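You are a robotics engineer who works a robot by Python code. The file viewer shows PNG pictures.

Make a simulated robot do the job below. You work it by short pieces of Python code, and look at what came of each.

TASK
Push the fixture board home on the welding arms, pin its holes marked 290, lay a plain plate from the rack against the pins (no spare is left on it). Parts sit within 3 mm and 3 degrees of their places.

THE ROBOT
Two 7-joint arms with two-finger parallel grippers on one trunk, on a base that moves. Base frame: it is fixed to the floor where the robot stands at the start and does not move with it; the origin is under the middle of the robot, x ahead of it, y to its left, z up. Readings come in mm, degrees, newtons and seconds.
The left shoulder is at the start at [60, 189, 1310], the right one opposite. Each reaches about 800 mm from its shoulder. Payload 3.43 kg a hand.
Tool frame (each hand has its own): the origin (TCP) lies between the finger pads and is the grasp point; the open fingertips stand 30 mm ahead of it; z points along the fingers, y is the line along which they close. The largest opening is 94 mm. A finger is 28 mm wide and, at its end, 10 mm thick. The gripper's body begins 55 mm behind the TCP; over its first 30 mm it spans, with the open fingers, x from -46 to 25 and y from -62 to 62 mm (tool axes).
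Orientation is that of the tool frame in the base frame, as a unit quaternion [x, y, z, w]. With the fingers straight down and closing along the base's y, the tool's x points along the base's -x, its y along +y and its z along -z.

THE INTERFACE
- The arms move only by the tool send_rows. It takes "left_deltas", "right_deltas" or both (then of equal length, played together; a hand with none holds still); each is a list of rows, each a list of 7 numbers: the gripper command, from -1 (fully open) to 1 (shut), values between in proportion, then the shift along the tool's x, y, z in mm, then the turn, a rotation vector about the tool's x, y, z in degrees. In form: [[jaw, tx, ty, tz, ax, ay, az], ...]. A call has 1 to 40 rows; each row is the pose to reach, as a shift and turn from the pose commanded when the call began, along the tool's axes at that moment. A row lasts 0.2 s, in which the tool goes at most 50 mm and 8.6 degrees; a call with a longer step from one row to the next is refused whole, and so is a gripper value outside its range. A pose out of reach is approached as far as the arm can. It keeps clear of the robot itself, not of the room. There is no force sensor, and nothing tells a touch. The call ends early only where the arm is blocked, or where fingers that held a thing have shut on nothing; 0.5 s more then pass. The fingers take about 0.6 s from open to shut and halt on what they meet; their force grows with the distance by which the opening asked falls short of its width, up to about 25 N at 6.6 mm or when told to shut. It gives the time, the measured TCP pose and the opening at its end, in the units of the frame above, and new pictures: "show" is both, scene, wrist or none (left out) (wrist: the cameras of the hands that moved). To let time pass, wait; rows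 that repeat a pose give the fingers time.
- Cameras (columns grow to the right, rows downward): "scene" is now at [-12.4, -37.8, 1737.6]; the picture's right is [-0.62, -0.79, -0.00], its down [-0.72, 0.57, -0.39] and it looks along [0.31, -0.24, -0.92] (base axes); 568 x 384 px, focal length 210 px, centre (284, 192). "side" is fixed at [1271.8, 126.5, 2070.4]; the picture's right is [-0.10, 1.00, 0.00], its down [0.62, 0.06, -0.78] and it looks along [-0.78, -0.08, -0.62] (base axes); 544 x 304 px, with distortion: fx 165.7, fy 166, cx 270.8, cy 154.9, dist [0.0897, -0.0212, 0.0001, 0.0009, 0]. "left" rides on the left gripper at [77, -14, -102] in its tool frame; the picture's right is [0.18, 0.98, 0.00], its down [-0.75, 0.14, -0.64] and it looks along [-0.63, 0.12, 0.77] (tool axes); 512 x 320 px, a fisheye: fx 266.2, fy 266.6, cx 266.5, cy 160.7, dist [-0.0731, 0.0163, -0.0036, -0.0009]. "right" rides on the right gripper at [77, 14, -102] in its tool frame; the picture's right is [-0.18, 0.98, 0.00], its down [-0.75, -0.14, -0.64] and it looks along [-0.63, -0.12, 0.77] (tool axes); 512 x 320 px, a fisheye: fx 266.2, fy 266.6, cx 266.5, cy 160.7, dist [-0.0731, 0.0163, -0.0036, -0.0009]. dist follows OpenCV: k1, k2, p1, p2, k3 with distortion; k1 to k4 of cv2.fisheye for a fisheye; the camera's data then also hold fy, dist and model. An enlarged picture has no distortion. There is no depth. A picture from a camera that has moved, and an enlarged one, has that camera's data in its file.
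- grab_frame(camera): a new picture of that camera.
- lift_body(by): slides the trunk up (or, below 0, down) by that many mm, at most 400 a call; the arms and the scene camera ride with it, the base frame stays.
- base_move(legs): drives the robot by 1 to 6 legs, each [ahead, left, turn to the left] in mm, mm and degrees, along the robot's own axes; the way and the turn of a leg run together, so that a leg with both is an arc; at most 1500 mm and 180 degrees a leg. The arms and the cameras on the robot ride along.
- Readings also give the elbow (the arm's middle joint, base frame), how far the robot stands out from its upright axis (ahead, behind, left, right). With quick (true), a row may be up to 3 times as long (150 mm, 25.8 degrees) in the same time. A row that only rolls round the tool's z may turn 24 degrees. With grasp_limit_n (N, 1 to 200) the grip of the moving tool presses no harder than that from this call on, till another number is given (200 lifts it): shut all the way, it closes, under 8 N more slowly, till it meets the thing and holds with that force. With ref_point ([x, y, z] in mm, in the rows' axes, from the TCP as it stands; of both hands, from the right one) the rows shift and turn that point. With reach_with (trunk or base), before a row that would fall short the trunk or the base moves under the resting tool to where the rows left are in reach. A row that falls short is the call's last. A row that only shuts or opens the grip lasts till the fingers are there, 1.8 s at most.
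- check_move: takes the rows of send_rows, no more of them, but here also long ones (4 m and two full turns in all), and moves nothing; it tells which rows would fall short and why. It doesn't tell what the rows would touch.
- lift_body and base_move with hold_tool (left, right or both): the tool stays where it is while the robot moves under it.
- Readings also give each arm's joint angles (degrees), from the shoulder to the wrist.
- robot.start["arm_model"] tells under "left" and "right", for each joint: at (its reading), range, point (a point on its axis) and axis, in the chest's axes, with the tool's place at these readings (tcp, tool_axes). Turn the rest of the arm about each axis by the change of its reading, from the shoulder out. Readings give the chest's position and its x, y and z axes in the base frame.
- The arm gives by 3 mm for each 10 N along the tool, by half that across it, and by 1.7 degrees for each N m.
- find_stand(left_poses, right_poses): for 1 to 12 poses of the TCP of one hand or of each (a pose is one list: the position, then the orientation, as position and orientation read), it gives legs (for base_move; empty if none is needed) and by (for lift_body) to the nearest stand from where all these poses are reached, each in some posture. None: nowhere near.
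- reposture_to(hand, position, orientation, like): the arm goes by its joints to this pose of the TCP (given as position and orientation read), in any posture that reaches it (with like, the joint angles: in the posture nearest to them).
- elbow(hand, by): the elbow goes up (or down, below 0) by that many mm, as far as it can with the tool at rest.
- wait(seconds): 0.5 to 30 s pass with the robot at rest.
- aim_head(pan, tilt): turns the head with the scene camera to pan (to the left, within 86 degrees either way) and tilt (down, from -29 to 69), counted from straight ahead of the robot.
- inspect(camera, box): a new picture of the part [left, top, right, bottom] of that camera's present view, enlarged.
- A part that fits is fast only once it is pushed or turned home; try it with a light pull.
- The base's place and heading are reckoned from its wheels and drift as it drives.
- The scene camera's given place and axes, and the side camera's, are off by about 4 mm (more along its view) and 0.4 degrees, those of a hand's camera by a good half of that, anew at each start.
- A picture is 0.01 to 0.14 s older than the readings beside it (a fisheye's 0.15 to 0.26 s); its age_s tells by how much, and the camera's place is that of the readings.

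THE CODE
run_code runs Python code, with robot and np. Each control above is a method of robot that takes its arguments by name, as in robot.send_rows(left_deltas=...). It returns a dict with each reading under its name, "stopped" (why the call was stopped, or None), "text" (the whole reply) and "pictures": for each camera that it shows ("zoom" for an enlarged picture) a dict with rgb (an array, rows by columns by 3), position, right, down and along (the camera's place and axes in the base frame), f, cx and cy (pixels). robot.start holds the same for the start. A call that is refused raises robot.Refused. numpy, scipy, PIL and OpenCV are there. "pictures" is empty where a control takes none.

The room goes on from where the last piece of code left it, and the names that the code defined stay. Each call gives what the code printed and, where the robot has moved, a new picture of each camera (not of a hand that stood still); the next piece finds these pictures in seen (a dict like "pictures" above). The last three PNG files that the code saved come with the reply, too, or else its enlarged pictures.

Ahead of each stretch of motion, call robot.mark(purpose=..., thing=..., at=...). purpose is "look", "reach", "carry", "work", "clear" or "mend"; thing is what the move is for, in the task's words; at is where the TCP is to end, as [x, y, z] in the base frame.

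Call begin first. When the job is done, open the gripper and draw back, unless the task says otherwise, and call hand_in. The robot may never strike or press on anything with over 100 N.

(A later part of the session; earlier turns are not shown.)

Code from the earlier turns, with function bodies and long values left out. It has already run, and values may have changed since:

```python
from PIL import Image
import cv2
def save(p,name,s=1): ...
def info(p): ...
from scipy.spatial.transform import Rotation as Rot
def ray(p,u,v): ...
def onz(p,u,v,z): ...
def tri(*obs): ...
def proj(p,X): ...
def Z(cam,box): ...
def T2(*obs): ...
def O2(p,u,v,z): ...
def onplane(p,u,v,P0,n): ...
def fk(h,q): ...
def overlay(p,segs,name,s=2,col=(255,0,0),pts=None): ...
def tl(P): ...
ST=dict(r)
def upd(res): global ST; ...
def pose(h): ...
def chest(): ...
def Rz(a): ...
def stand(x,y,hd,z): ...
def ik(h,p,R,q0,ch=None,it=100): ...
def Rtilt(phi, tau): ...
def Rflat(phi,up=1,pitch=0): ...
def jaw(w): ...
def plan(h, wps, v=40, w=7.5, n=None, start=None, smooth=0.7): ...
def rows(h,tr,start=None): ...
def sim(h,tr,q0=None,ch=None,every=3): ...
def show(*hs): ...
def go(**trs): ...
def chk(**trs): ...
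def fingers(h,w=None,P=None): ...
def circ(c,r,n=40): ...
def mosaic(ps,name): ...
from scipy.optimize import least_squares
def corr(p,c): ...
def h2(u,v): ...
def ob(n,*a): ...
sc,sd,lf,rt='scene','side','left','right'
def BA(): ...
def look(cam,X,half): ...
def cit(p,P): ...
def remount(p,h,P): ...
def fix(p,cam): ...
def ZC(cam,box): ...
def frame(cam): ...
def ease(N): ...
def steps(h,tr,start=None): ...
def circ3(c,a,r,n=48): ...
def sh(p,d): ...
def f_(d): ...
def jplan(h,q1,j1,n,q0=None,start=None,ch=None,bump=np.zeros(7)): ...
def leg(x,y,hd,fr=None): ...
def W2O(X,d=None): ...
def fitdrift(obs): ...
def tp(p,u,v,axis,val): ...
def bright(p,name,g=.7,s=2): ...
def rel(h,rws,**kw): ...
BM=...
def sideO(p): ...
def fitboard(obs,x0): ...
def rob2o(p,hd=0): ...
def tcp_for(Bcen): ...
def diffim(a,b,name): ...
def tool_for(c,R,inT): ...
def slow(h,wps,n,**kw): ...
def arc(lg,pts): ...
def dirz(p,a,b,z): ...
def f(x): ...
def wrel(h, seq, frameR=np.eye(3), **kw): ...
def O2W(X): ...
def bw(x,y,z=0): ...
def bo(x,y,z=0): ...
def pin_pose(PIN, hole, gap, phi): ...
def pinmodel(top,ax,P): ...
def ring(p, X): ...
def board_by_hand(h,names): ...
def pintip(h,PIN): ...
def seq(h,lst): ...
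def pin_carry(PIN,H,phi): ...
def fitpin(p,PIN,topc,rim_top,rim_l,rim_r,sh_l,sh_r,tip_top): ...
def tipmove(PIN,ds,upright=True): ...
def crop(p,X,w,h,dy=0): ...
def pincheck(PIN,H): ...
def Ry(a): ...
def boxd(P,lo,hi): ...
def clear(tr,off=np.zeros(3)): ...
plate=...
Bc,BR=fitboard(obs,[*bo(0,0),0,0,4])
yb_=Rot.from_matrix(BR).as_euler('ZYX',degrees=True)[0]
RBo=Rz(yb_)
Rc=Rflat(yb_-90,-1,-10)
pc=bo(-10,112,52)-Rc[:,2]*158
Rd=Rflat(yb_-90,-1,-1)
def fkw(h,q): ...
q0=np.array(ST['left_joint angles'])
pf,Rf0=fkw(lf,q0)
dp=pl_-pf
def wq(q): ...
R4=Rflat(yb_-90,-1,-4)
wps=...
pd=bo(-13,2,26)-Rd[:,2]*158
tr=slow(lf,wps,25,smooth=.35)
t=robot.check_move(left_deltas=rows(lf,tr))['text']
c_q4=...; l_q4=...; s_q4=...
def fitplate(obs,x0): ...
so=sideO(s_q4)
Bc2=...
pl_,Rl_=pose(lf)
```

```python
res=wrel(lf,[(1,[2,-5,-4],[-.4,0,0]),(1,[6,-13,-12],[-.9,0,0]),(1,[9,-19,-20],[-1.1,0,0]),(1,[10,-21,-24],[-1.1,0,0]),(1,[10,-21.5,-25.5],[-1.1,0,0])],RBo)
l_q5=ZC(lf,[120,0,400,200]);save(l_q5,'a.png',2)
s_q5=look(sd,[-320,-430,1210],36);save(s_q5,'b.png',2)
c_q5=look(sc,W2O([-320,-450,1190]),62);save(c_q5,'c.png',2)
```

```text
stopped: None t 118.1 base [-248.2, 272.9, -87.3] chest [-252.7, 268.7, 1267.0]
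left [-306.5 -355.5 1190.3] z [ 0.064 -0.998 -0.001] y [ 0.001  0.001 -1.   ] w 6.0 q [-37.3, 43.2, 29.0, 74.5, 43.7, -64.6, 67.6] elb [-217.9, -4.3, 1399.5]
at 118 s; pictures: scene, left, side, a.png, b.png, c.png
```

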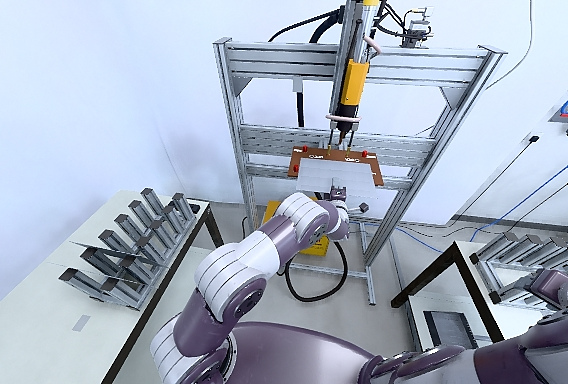

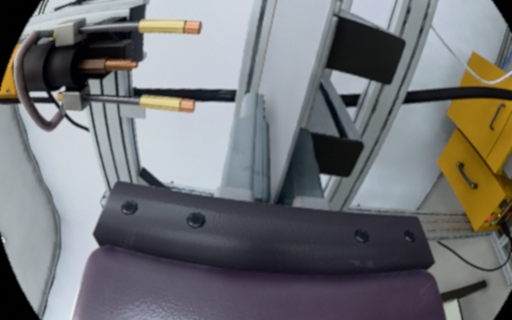

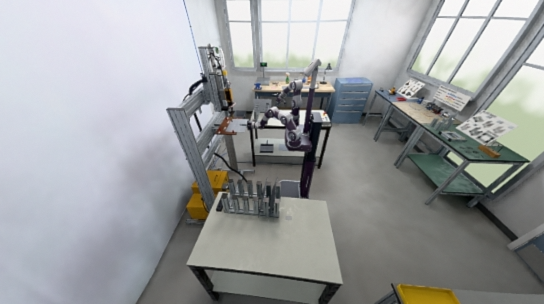

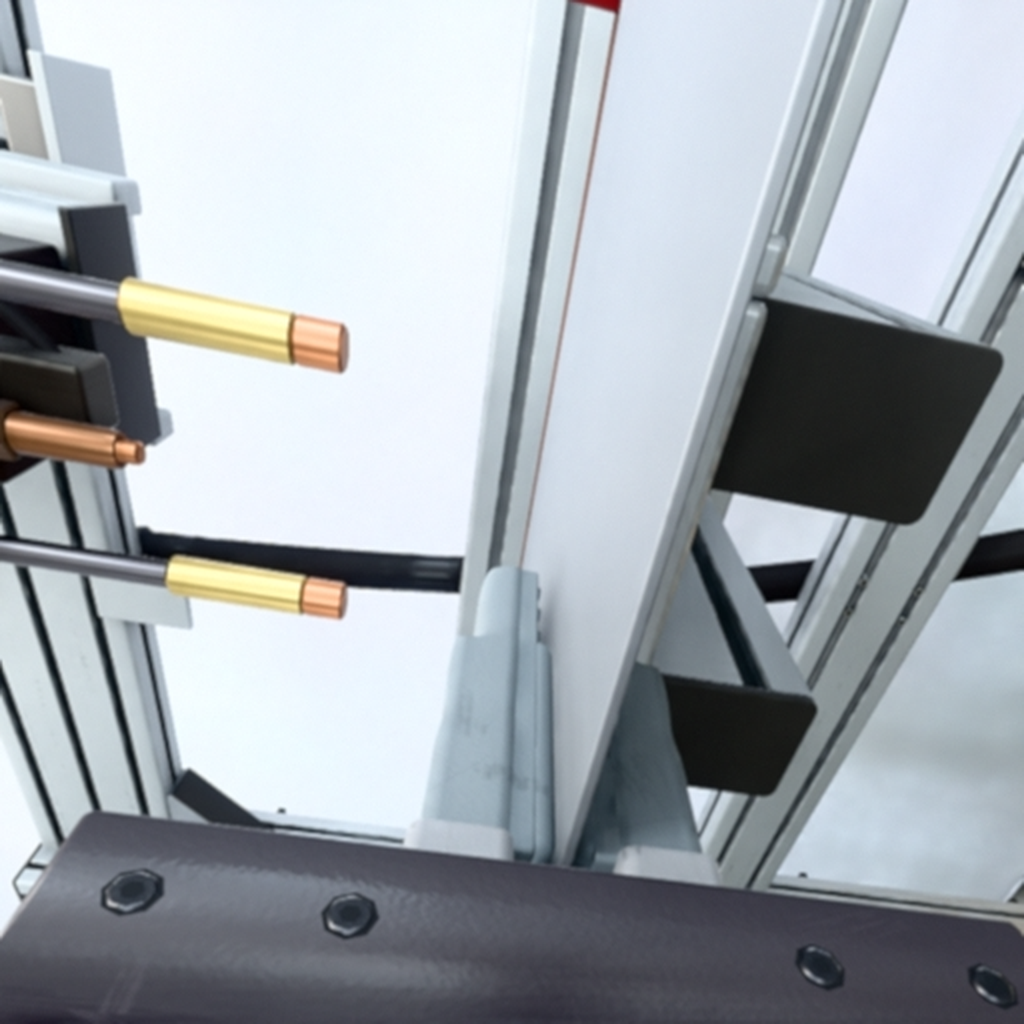

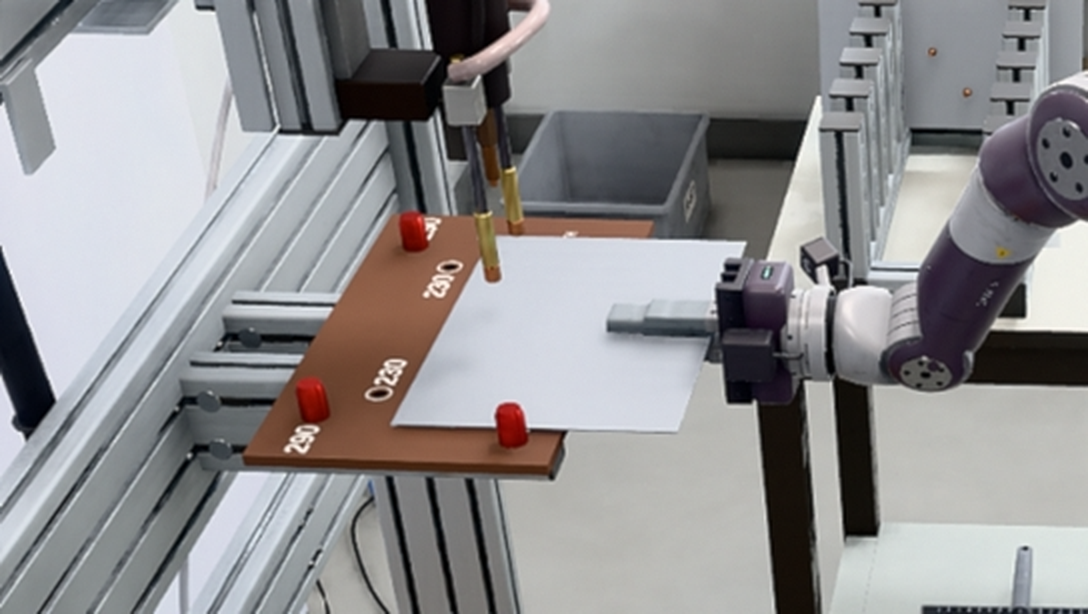

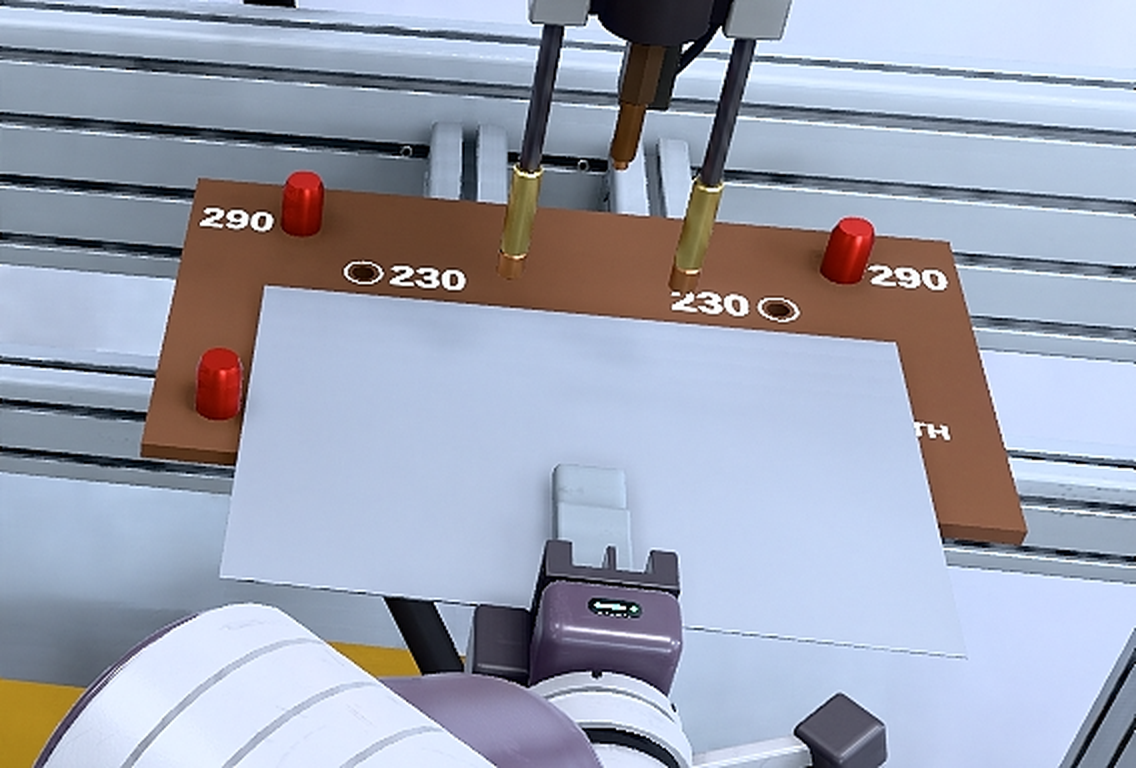

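```python
j=jaw(16)
robot.mark(purpose='reach',thing='plain plate',at=(pose(lf)[0]+RBo@[0,51,0]).round().tolist())
res=wrel(lf,[(j,[0,0,0]),(j,[0,12,-.5]),(j,[0,40,-1]),(j,[0,51,-1])],RBo)
l_q6=ZC(lf,[200,20,340,160]);overlay(l_q6,fingers(lf),'a.png')
c_q6=look(sc,W2O([-320,-450,1190]),62);save(c_q6,'c.png',2)
```

```text
stopped: None t 120.4 base [-248.2, 272.9, -87.3] chest [-253.8, 270.7, 1268.4]
left [-307.3 -304.5 1190.4] z [ 0.064 -0.998 -0.003] y [ 0.004  0.003 -1.   ] w 15.6 q [-41.6, 36.8, 33.7, 82.5, 46.3, -70.4, 70.7] elb [-224.0, 17.9, 1415.2]
at 120 s; pictures: scene, left, side, a.png, c.png
```

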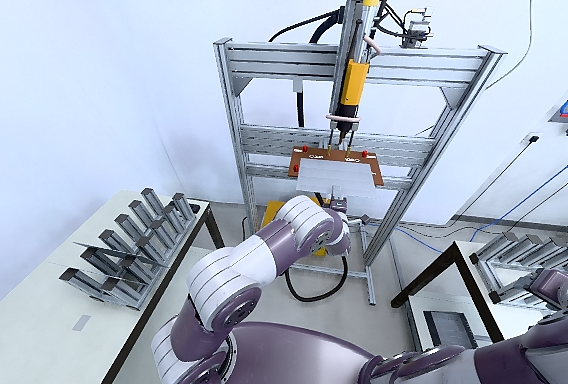

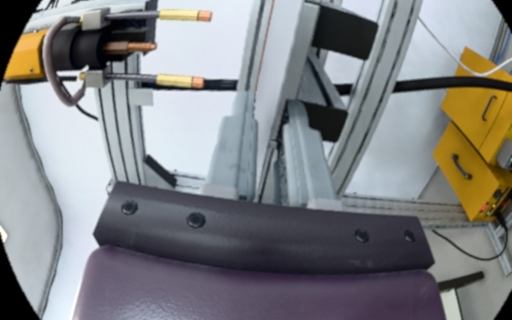

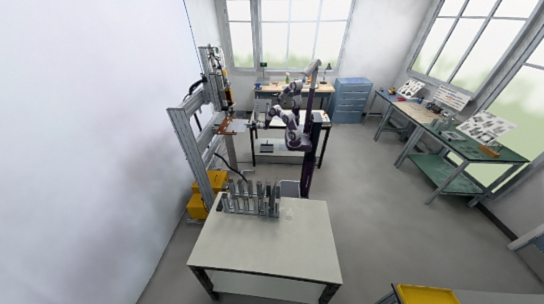

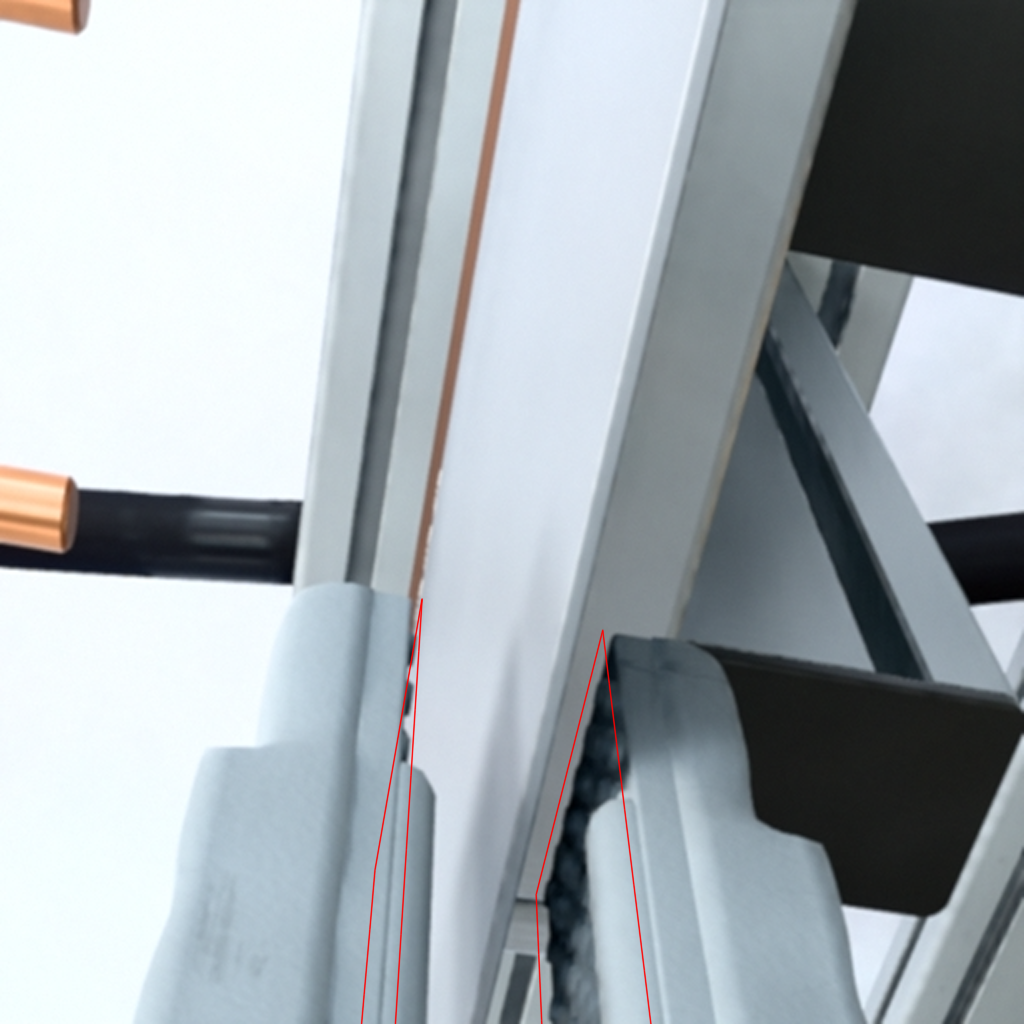

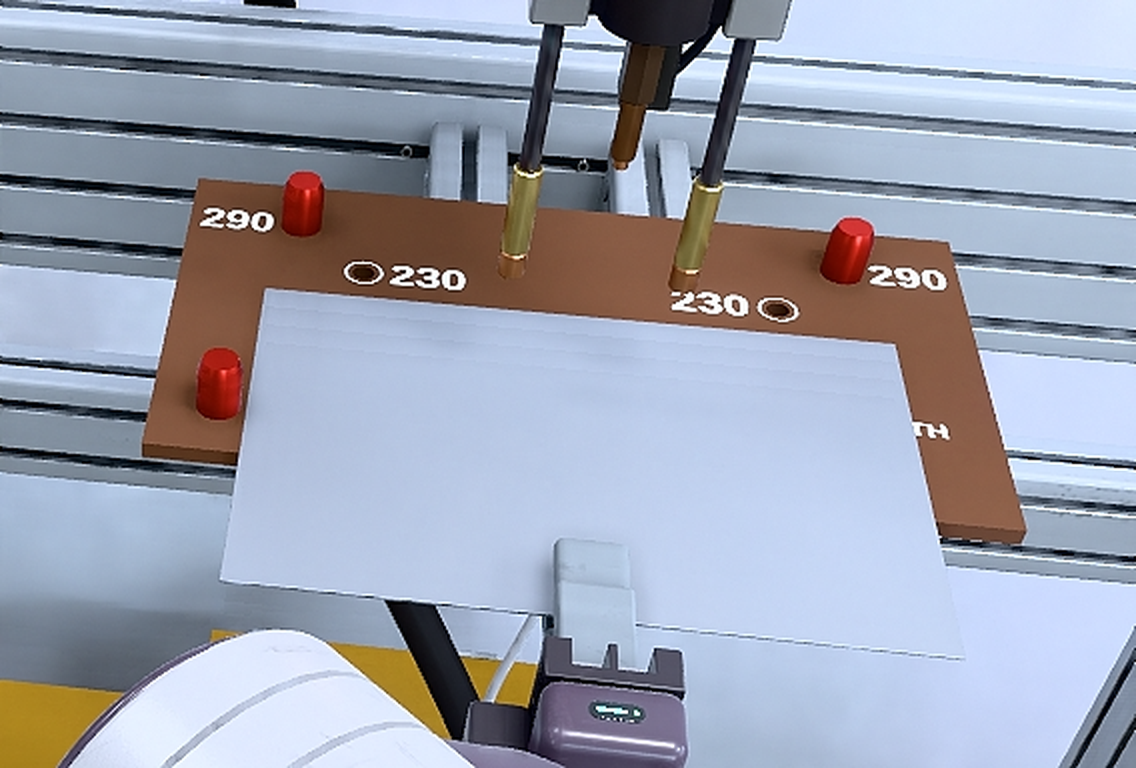

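```python
print([tp(l_q6,*uv,2,6) for uv in[(708,0),(725,0),(612,440),(540,770)]])
def board_in(p,pts):
    # board pose (x,y,yaw) from this one picture, at its known height
    def f(x): return np.concatenate([proj(p,np.array([x[0],x[1],Bc[2]+x[3]])+Rz(x[2])@[*BM[n],0])[0]-h2(u,v) for n,u,v in pts]+[[x[3]/3]])
    s=least_squares(f,[Bc[0],Bc[1],yb_,0]);print('board',s.x.round(2),'rms',np.sqrt(np.mean(s.fun**2)).round(2))
    c=np.array([s.x[0],s.x[1],Bc[2]+s.x[3]]);R=Rz(s.x[2])
    return (lambda u,v,z=1.5,q=p:(R.T@(onz(q,*h2(u,v),c[2]+z)-c)).round(1)),c,R
B,c_,R_=board_in(c_q6,[('230a',777.5,308.5),('230b',363.5,272.5),('fb',198,178),('nb',949,241),('ff',142,443),('nf',1027,531)])
for uv in[(265,289),(895,344),(220,581),(964,657)]: print(B(*uv))
print('pins',[B(u,v,25.5) for u,v in[(304,180),(856,228),(222,359)]])
```

```text
[array([63.1,  0.9,  6. ]), array([63.2,  1.8,  6. ]), array([38.4,  1.4,  6. ]), array([13.5,  1.8,  6. ])]
board [-293.03 -492.48    3.88   -0.35] rms 0.61
[142.2 -13.1   1.5]
[-146.9  -14.1    1.5]
[141.5 186.6   1.5]
[-146.4  185.2    1.5]
pins [array([130.1, -71.7,  25.5]), array([-129.8,  -69.8,   25.5]), array([154.1,  74.2,  25.5])]
at 120 s; pictures: none, as the robot has not moved
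```

```python
robot.mark(purpose='work',thing='plain plate',at=(pose(lf)[0]+RBo@[2.4,-48,-1]).round().tolist())
res=wrel(lf,[(jaw(16),[0,0,-1.1]),(1,[0,0,-1.1]),(1,[.3,-6,-1.1]),(1,[.8,-19,-1.1]),(1,[1.3,-33,-1.1]),(1,[1.8,-42,-1.1]),(1,[2.1,-46.5,-1.1]),(1,[2.3,-48.7,-1.1])],RBo)
c_q7=look(sc,W2O([-320,-450,1190]),62);save(c_q7,'a.png',2)
def pinviews(name):
    ps=[look(sc,bo(*BM[n],8),14) for n in('290b','290a','290c')];ss=[look(sd,bw(*BM[n],8),10) for n in('290b','290a','290c')]
    top=np.hstack([cv2.resize(crop(p,bo(*BM[n],8),100,100)['rgb'],None,fx=4,fy=4,interpolation=cv2.INTER_CUBIC) for p,n in zip(ps,('290b','290a','290c'))])
    bot=np.hstack([cv2.resize(crop(p,bw(*BM[n],8),80,80)['rgb'],None,fx=5,fy=5,interpolation=cv2.INTER_CUBIC) for p,n in zip(ss,('290b','290a','290c'))])
    Image.fromarray(np.vstack([top,bot])).save(name);return ps,ss
ps,ss=pinviews('b.png')
s_q7=look(sd,[-320,-430,1210],36);save(s_q7,'c.png',2)
```

```text
stopped: None t 122.8 base [-248.2, 272.9, -87.3] chest [-253.8, 270.5, 1266.4]
left [-303.5 -350.5 1188.7] z [ 0.065 -0.998  0.   ] y [ 0.  0. -1.] w 1.6 q [-37.3, 43.0, 29.9, 74.4, 43.6, -65.1, 68.2] elb [-215.2, -3.9, 1399.4]
at 124 s; pictures: scene, left, side, a.png, b.png, c.png
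```

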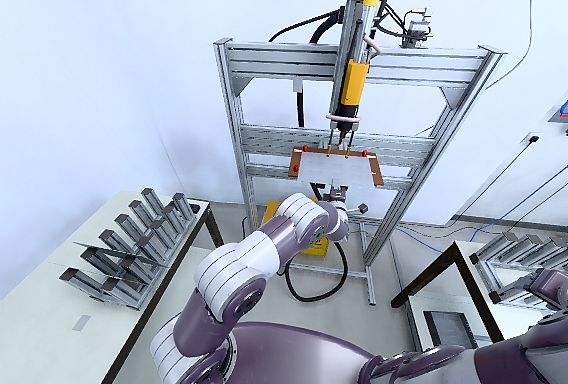

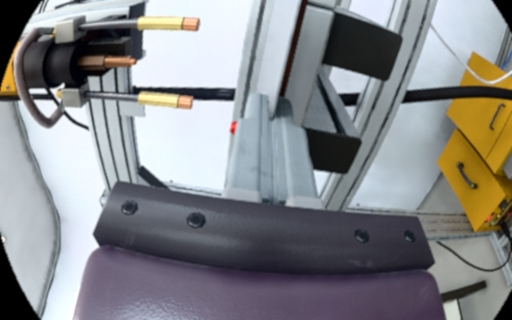

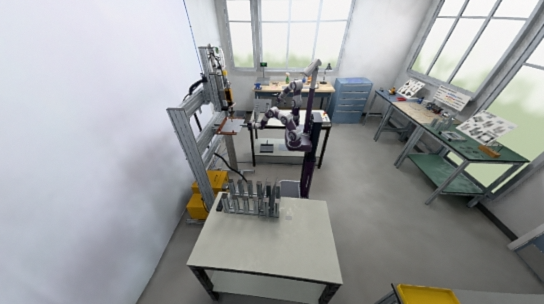

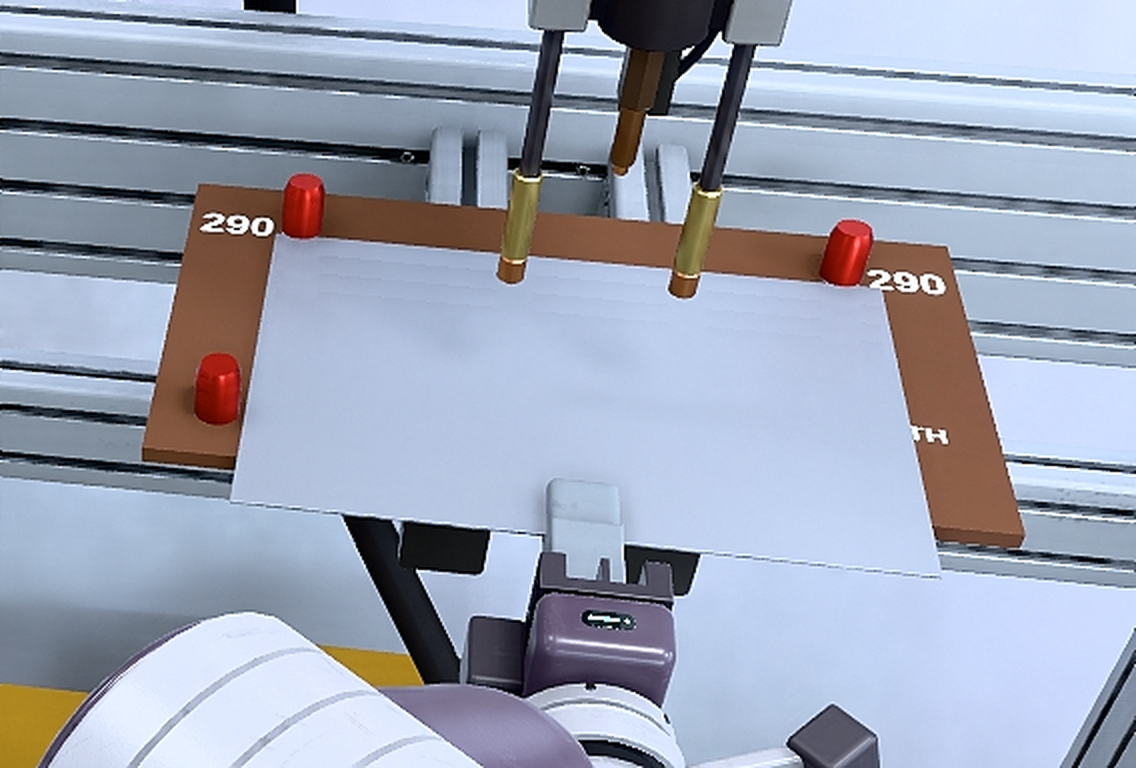

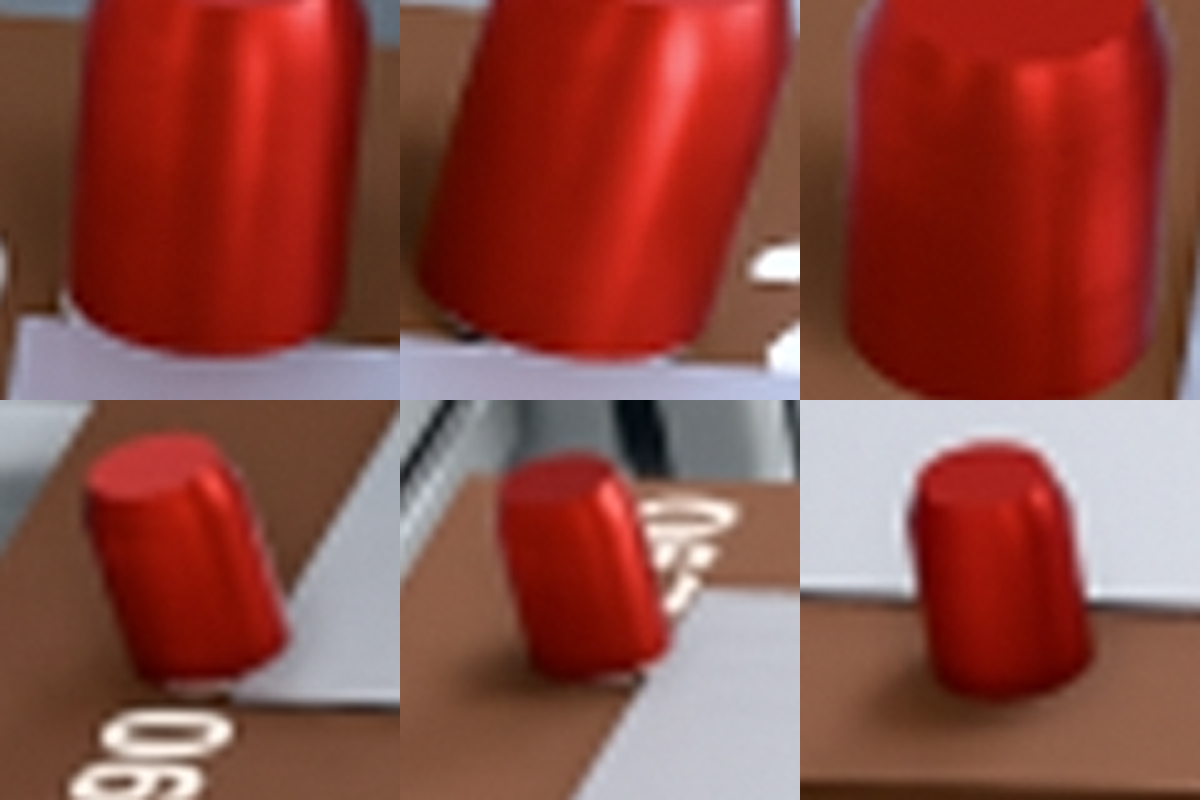

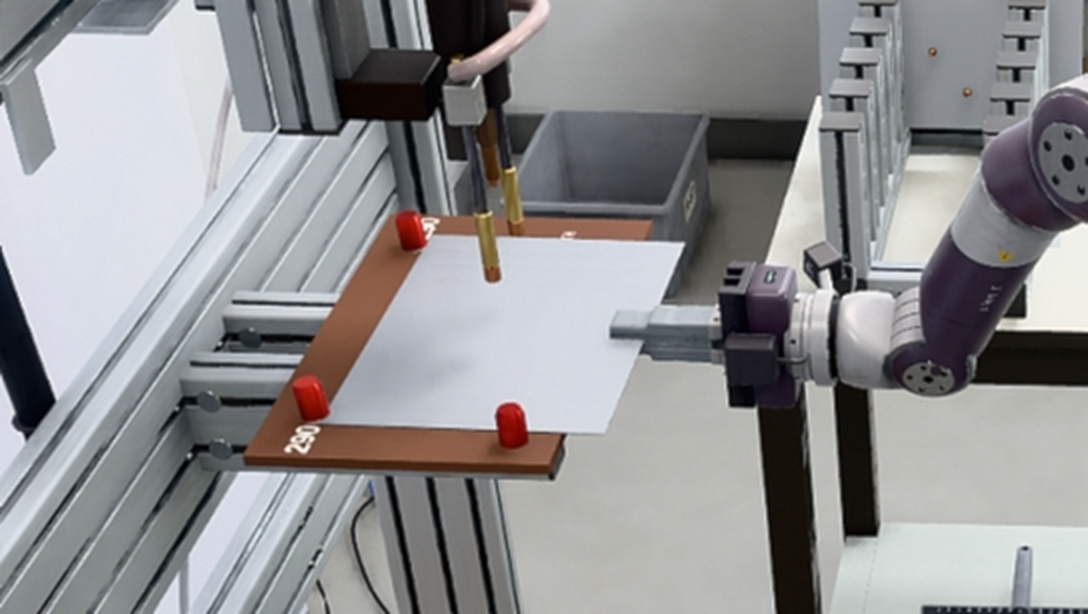

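```python
B,c_,R_=board_in(c_q7,[('fb',198,183),('nb',947,246),('ff',142,447),('nf',1025,535)])
for uv in[(275,234),(883,291),(230,498),(942,576)]: print(B(*uv))
print('pins',[B(u,v,25.5) for u,v in[(305,182),(855,229),(220,364)]])
save(ps[0],'a.png',2);save(ps[1],'b.png',2);save(ps[2],'c.png',2)
```

```text
board [-292.78 -492.57    3.87   -0.62] rms 0.61
[141.9 -63.9   1.5]
[-148.2  -59.9    1.5]
[143.  133.6   1.5]
[-146.1  137.3    1.5]
pins [array([129.7, -74.7,  25.5]), array([-130.5,  -73.5,   25.5]), array([154.8,  74.3,  25.5])]
at 124 s; pictures: a.png, b.png, c.png
```

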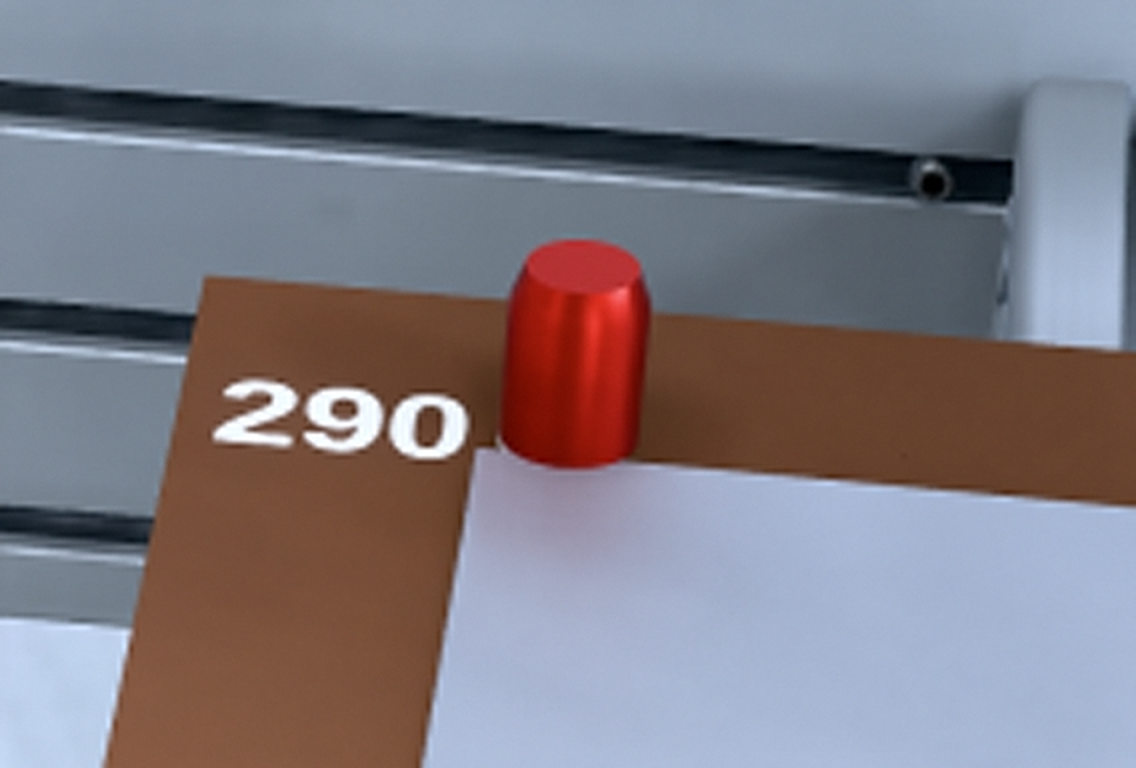

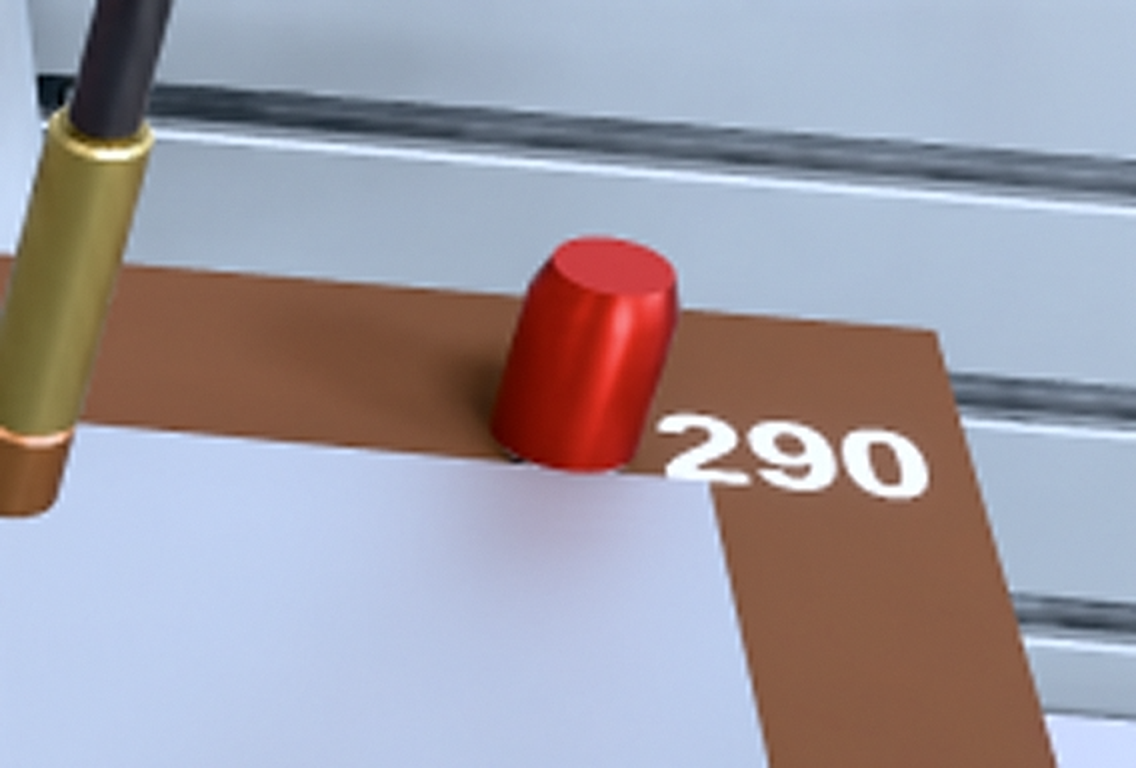

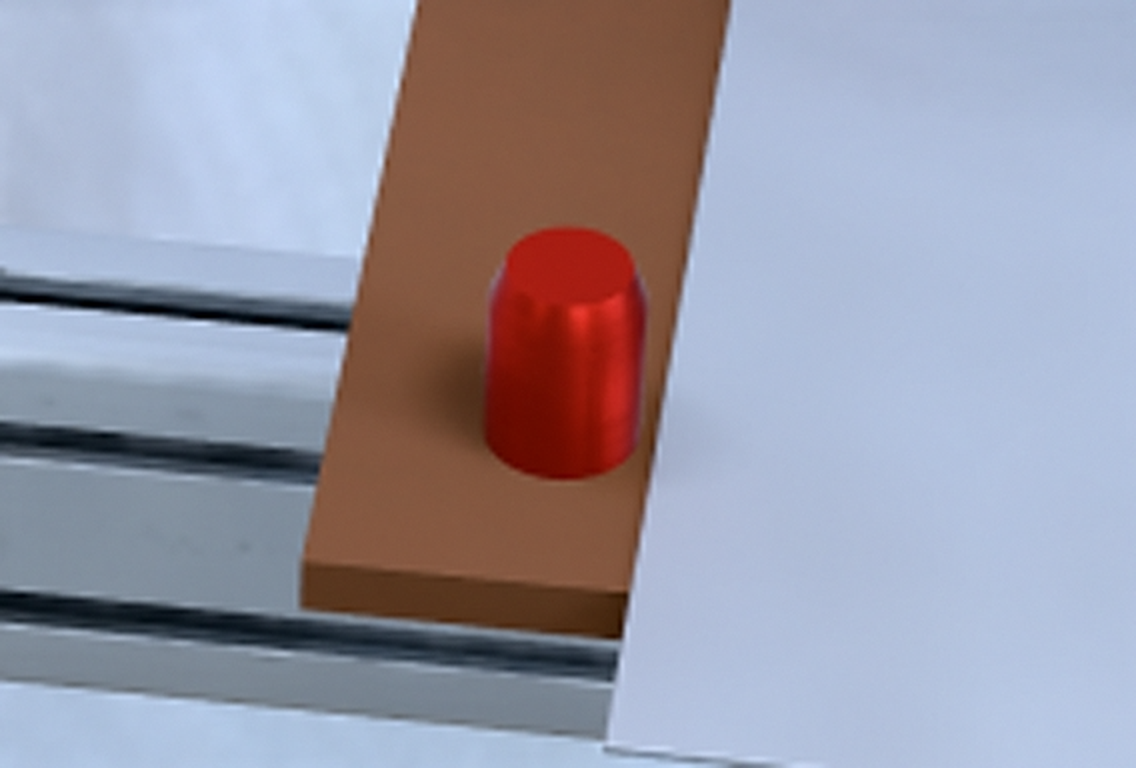

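```python
print(pose(lf))
ps,ss=pinviews('b.png')
p=look(sc,W2O([-320,-450,1190]),62); save(p,'a.png',2)
```

```text
(array([-303.5, -350.5, 1188.7]), array([[-0.9978856 ,  0.        ,  0.06499486],
       [-0.06499486,  0.        , -0.9978856 ],
       [ 0.        , -1.        ,  0.        ]]))
at 124 s; pictures: b.png, a.png
```

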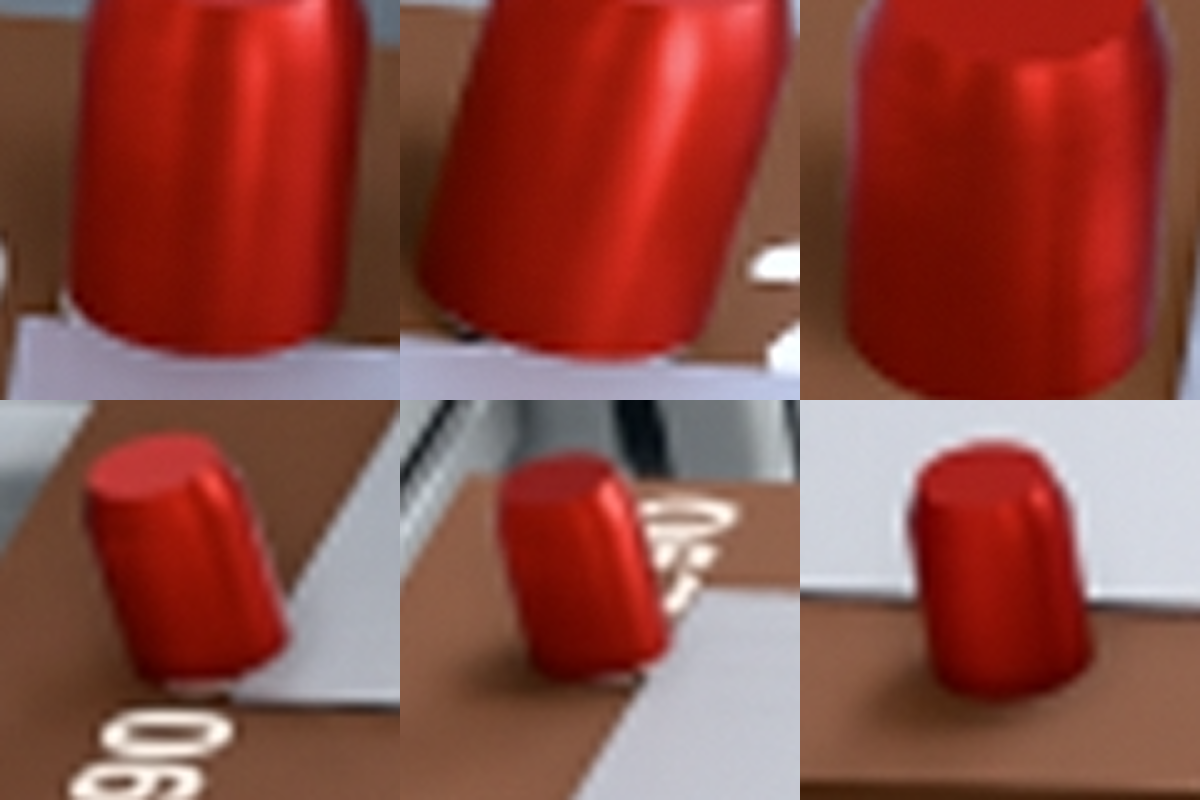

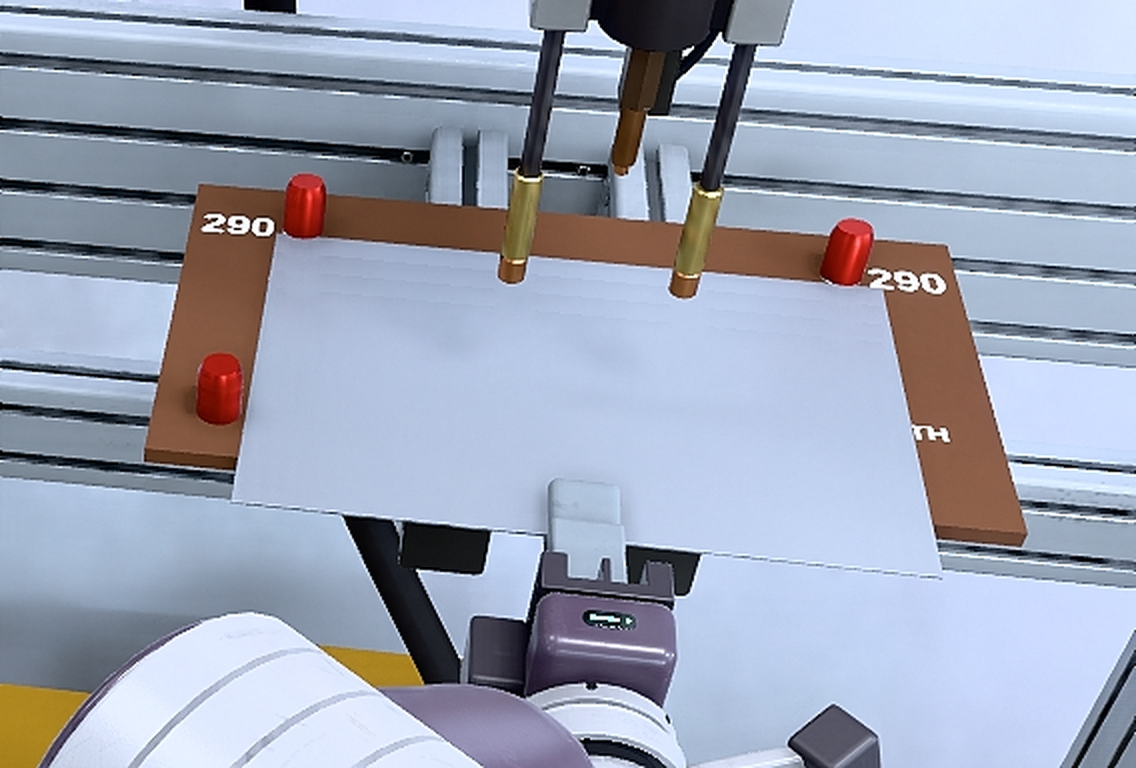

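```python
p0,R0=pose(lf)
robot.mark(purpose='mend',thing='plain plate',at=[float(x) for x in p0+RBo@np.array([0.5,3.5,0])])
r=wrel(lf,[(1,[0.1,1.2,0],[0,0,0.2]),(1,[0.3,2.4,0],[0,0,0.45]),(1,[0.5,3.5,0],[0,0,0.7]),(1,[0.5,3.5,0],[0,0,0.7])],RBo)
ps,ss=pinviews('b.png')
p=look(sc,W2O([-320,-450,1190]),62); save(p,'a.png',2)
s=look(sd,[-320,-430,1210],36); save(s,'c.png',2)
```

```text
stopped: None t 124.9 base [-248.2, 272.8, -87.3] chest [-253.8, 270.8, 1268.2]
left [-304.9 -349.1 1189.2] z [ 0.071 -0.997  0.001] y [ 0.    -0.001 -1.   ] w 1.5 q [-37.6, 42.8, 30.0, 74.6, 44.2, -65.5, 68.0] elb [-213.3, -2.7, 1398.3]
at 125 s; pictures: scene, side, b.png, a.png, c.png
```

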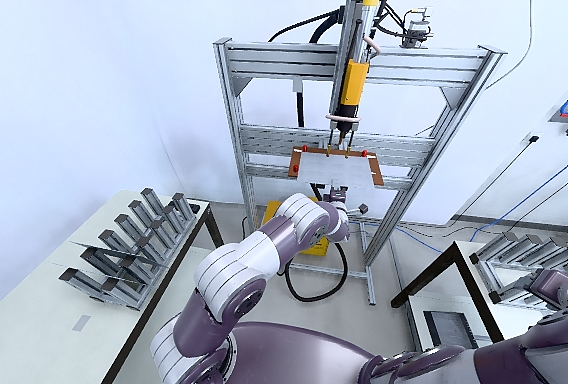

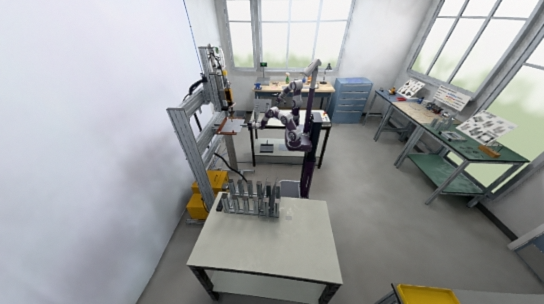

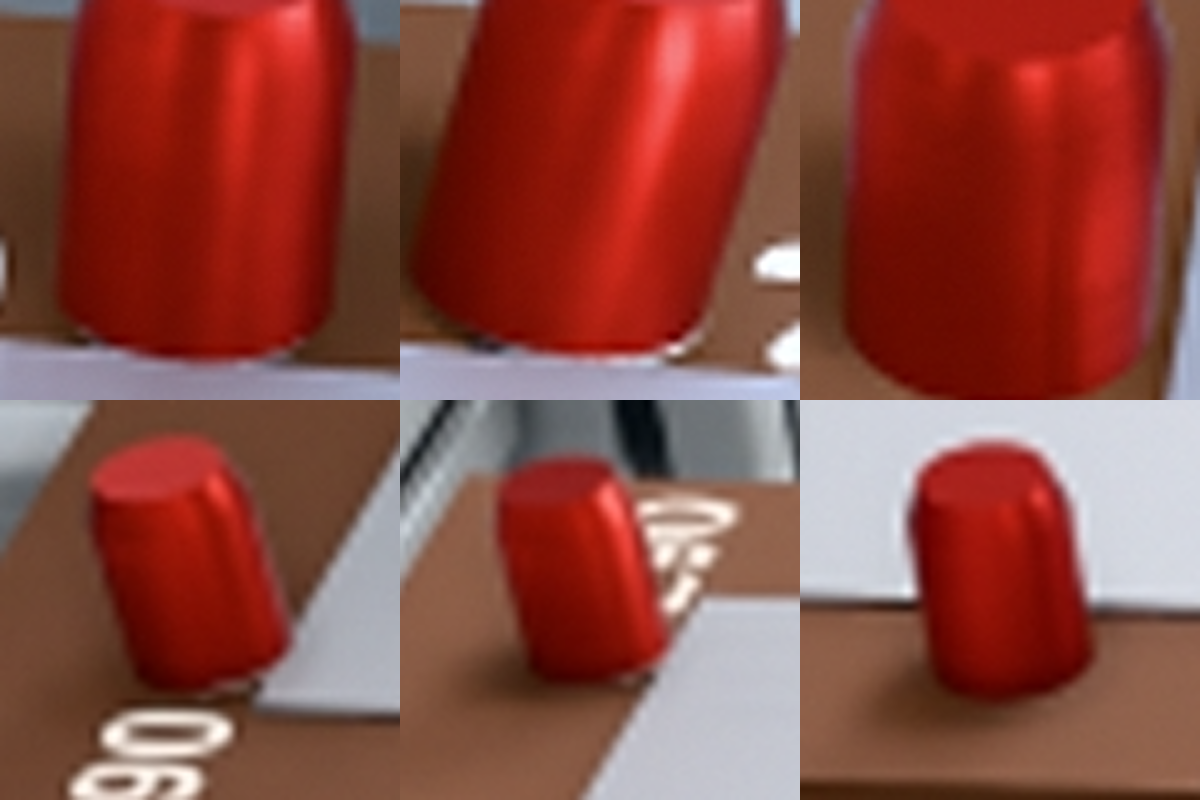

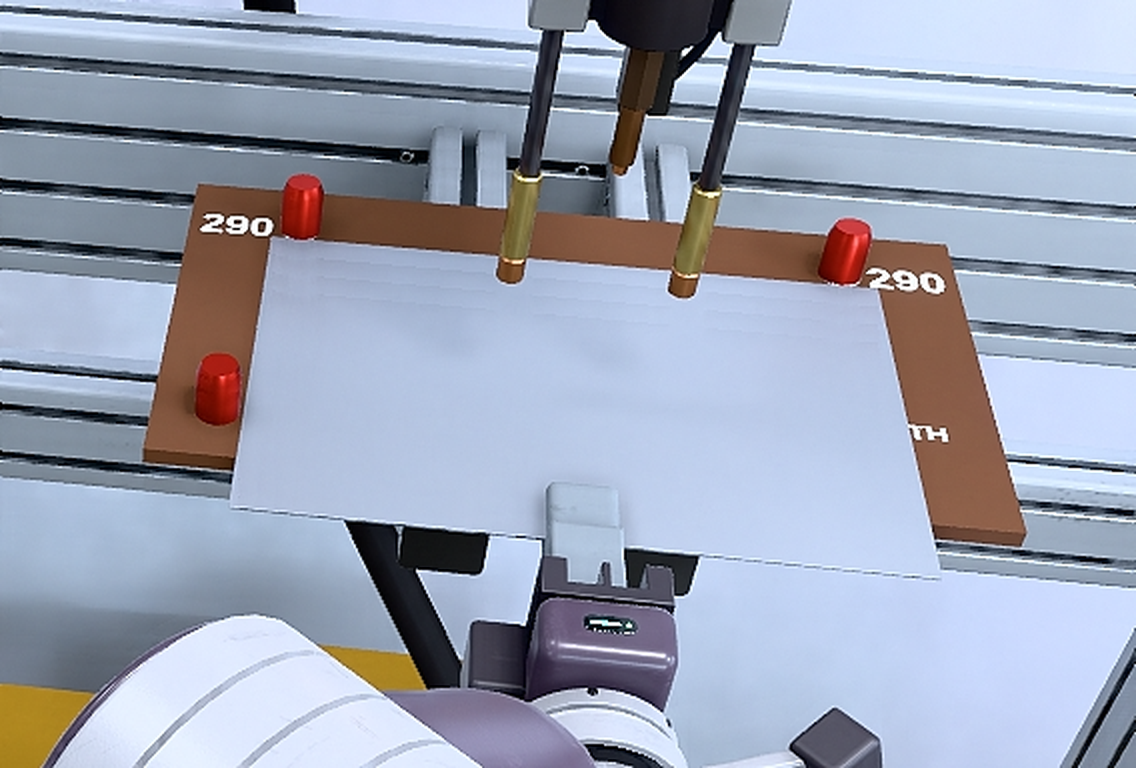

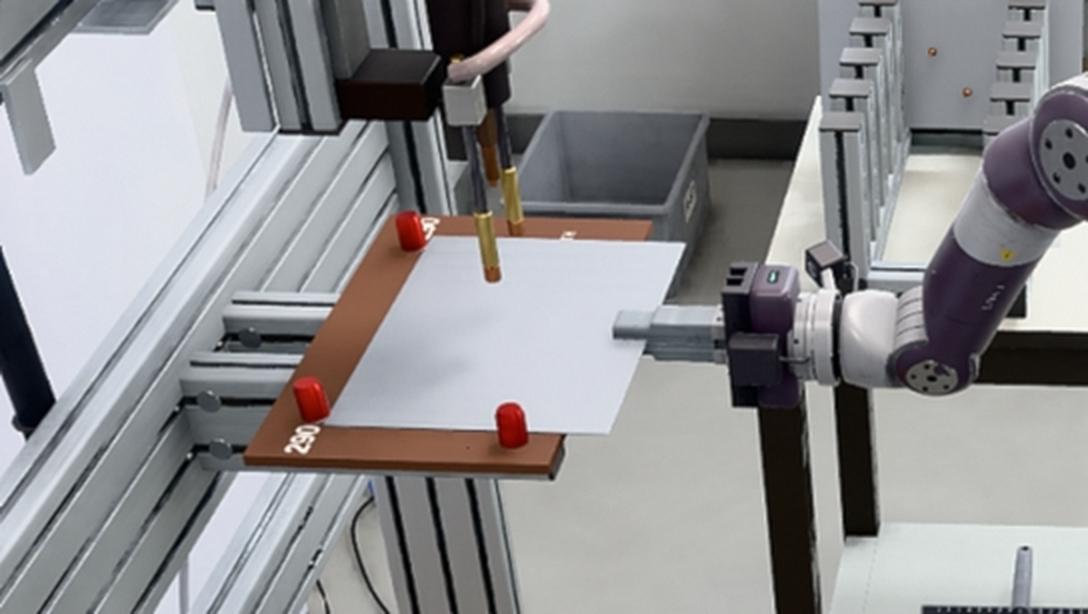

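```python
print(pose(lf))
r=wrel(lf,[(1,[0,1.3,0]),(1,[0,2.5,0]),(1,[0,2.5,0])],RBo)
ps,ss=pinviews('b.png')
p=look(sc,W2O([-320,-450,1190]),62); save(p,'a.png',2)
s=look(sd,[-320,-430,1210],36); save(s,'c.png',2)
```

```text
(array([-304.9, -349.1, 1189.2]), array([[-0.99749884,  0.00005002,  0.07068287],
       [-0.07068287, -0.00141366, -0.99749784],
       [ 0.00005002, -0.999999  ,  0.00141366]]))
stopped: None t 125.7 base [-248.2, 272.9, -87.3] chest [-253.3, 271.0, 1268.2]
left [-303.7 -345.6 1188.8] z [ 0.074 -0.997 -0.001] y [-0.     0.001 -1.   ] w 1.5 q [-37.9, 42.4, 30.3, 75.1, 44.6, -65.9, 68.0] elb [-216.5, 1.6, 1399.0]
at 126 s; pictures: scene, left, side, b.png, a.png, c.png
```

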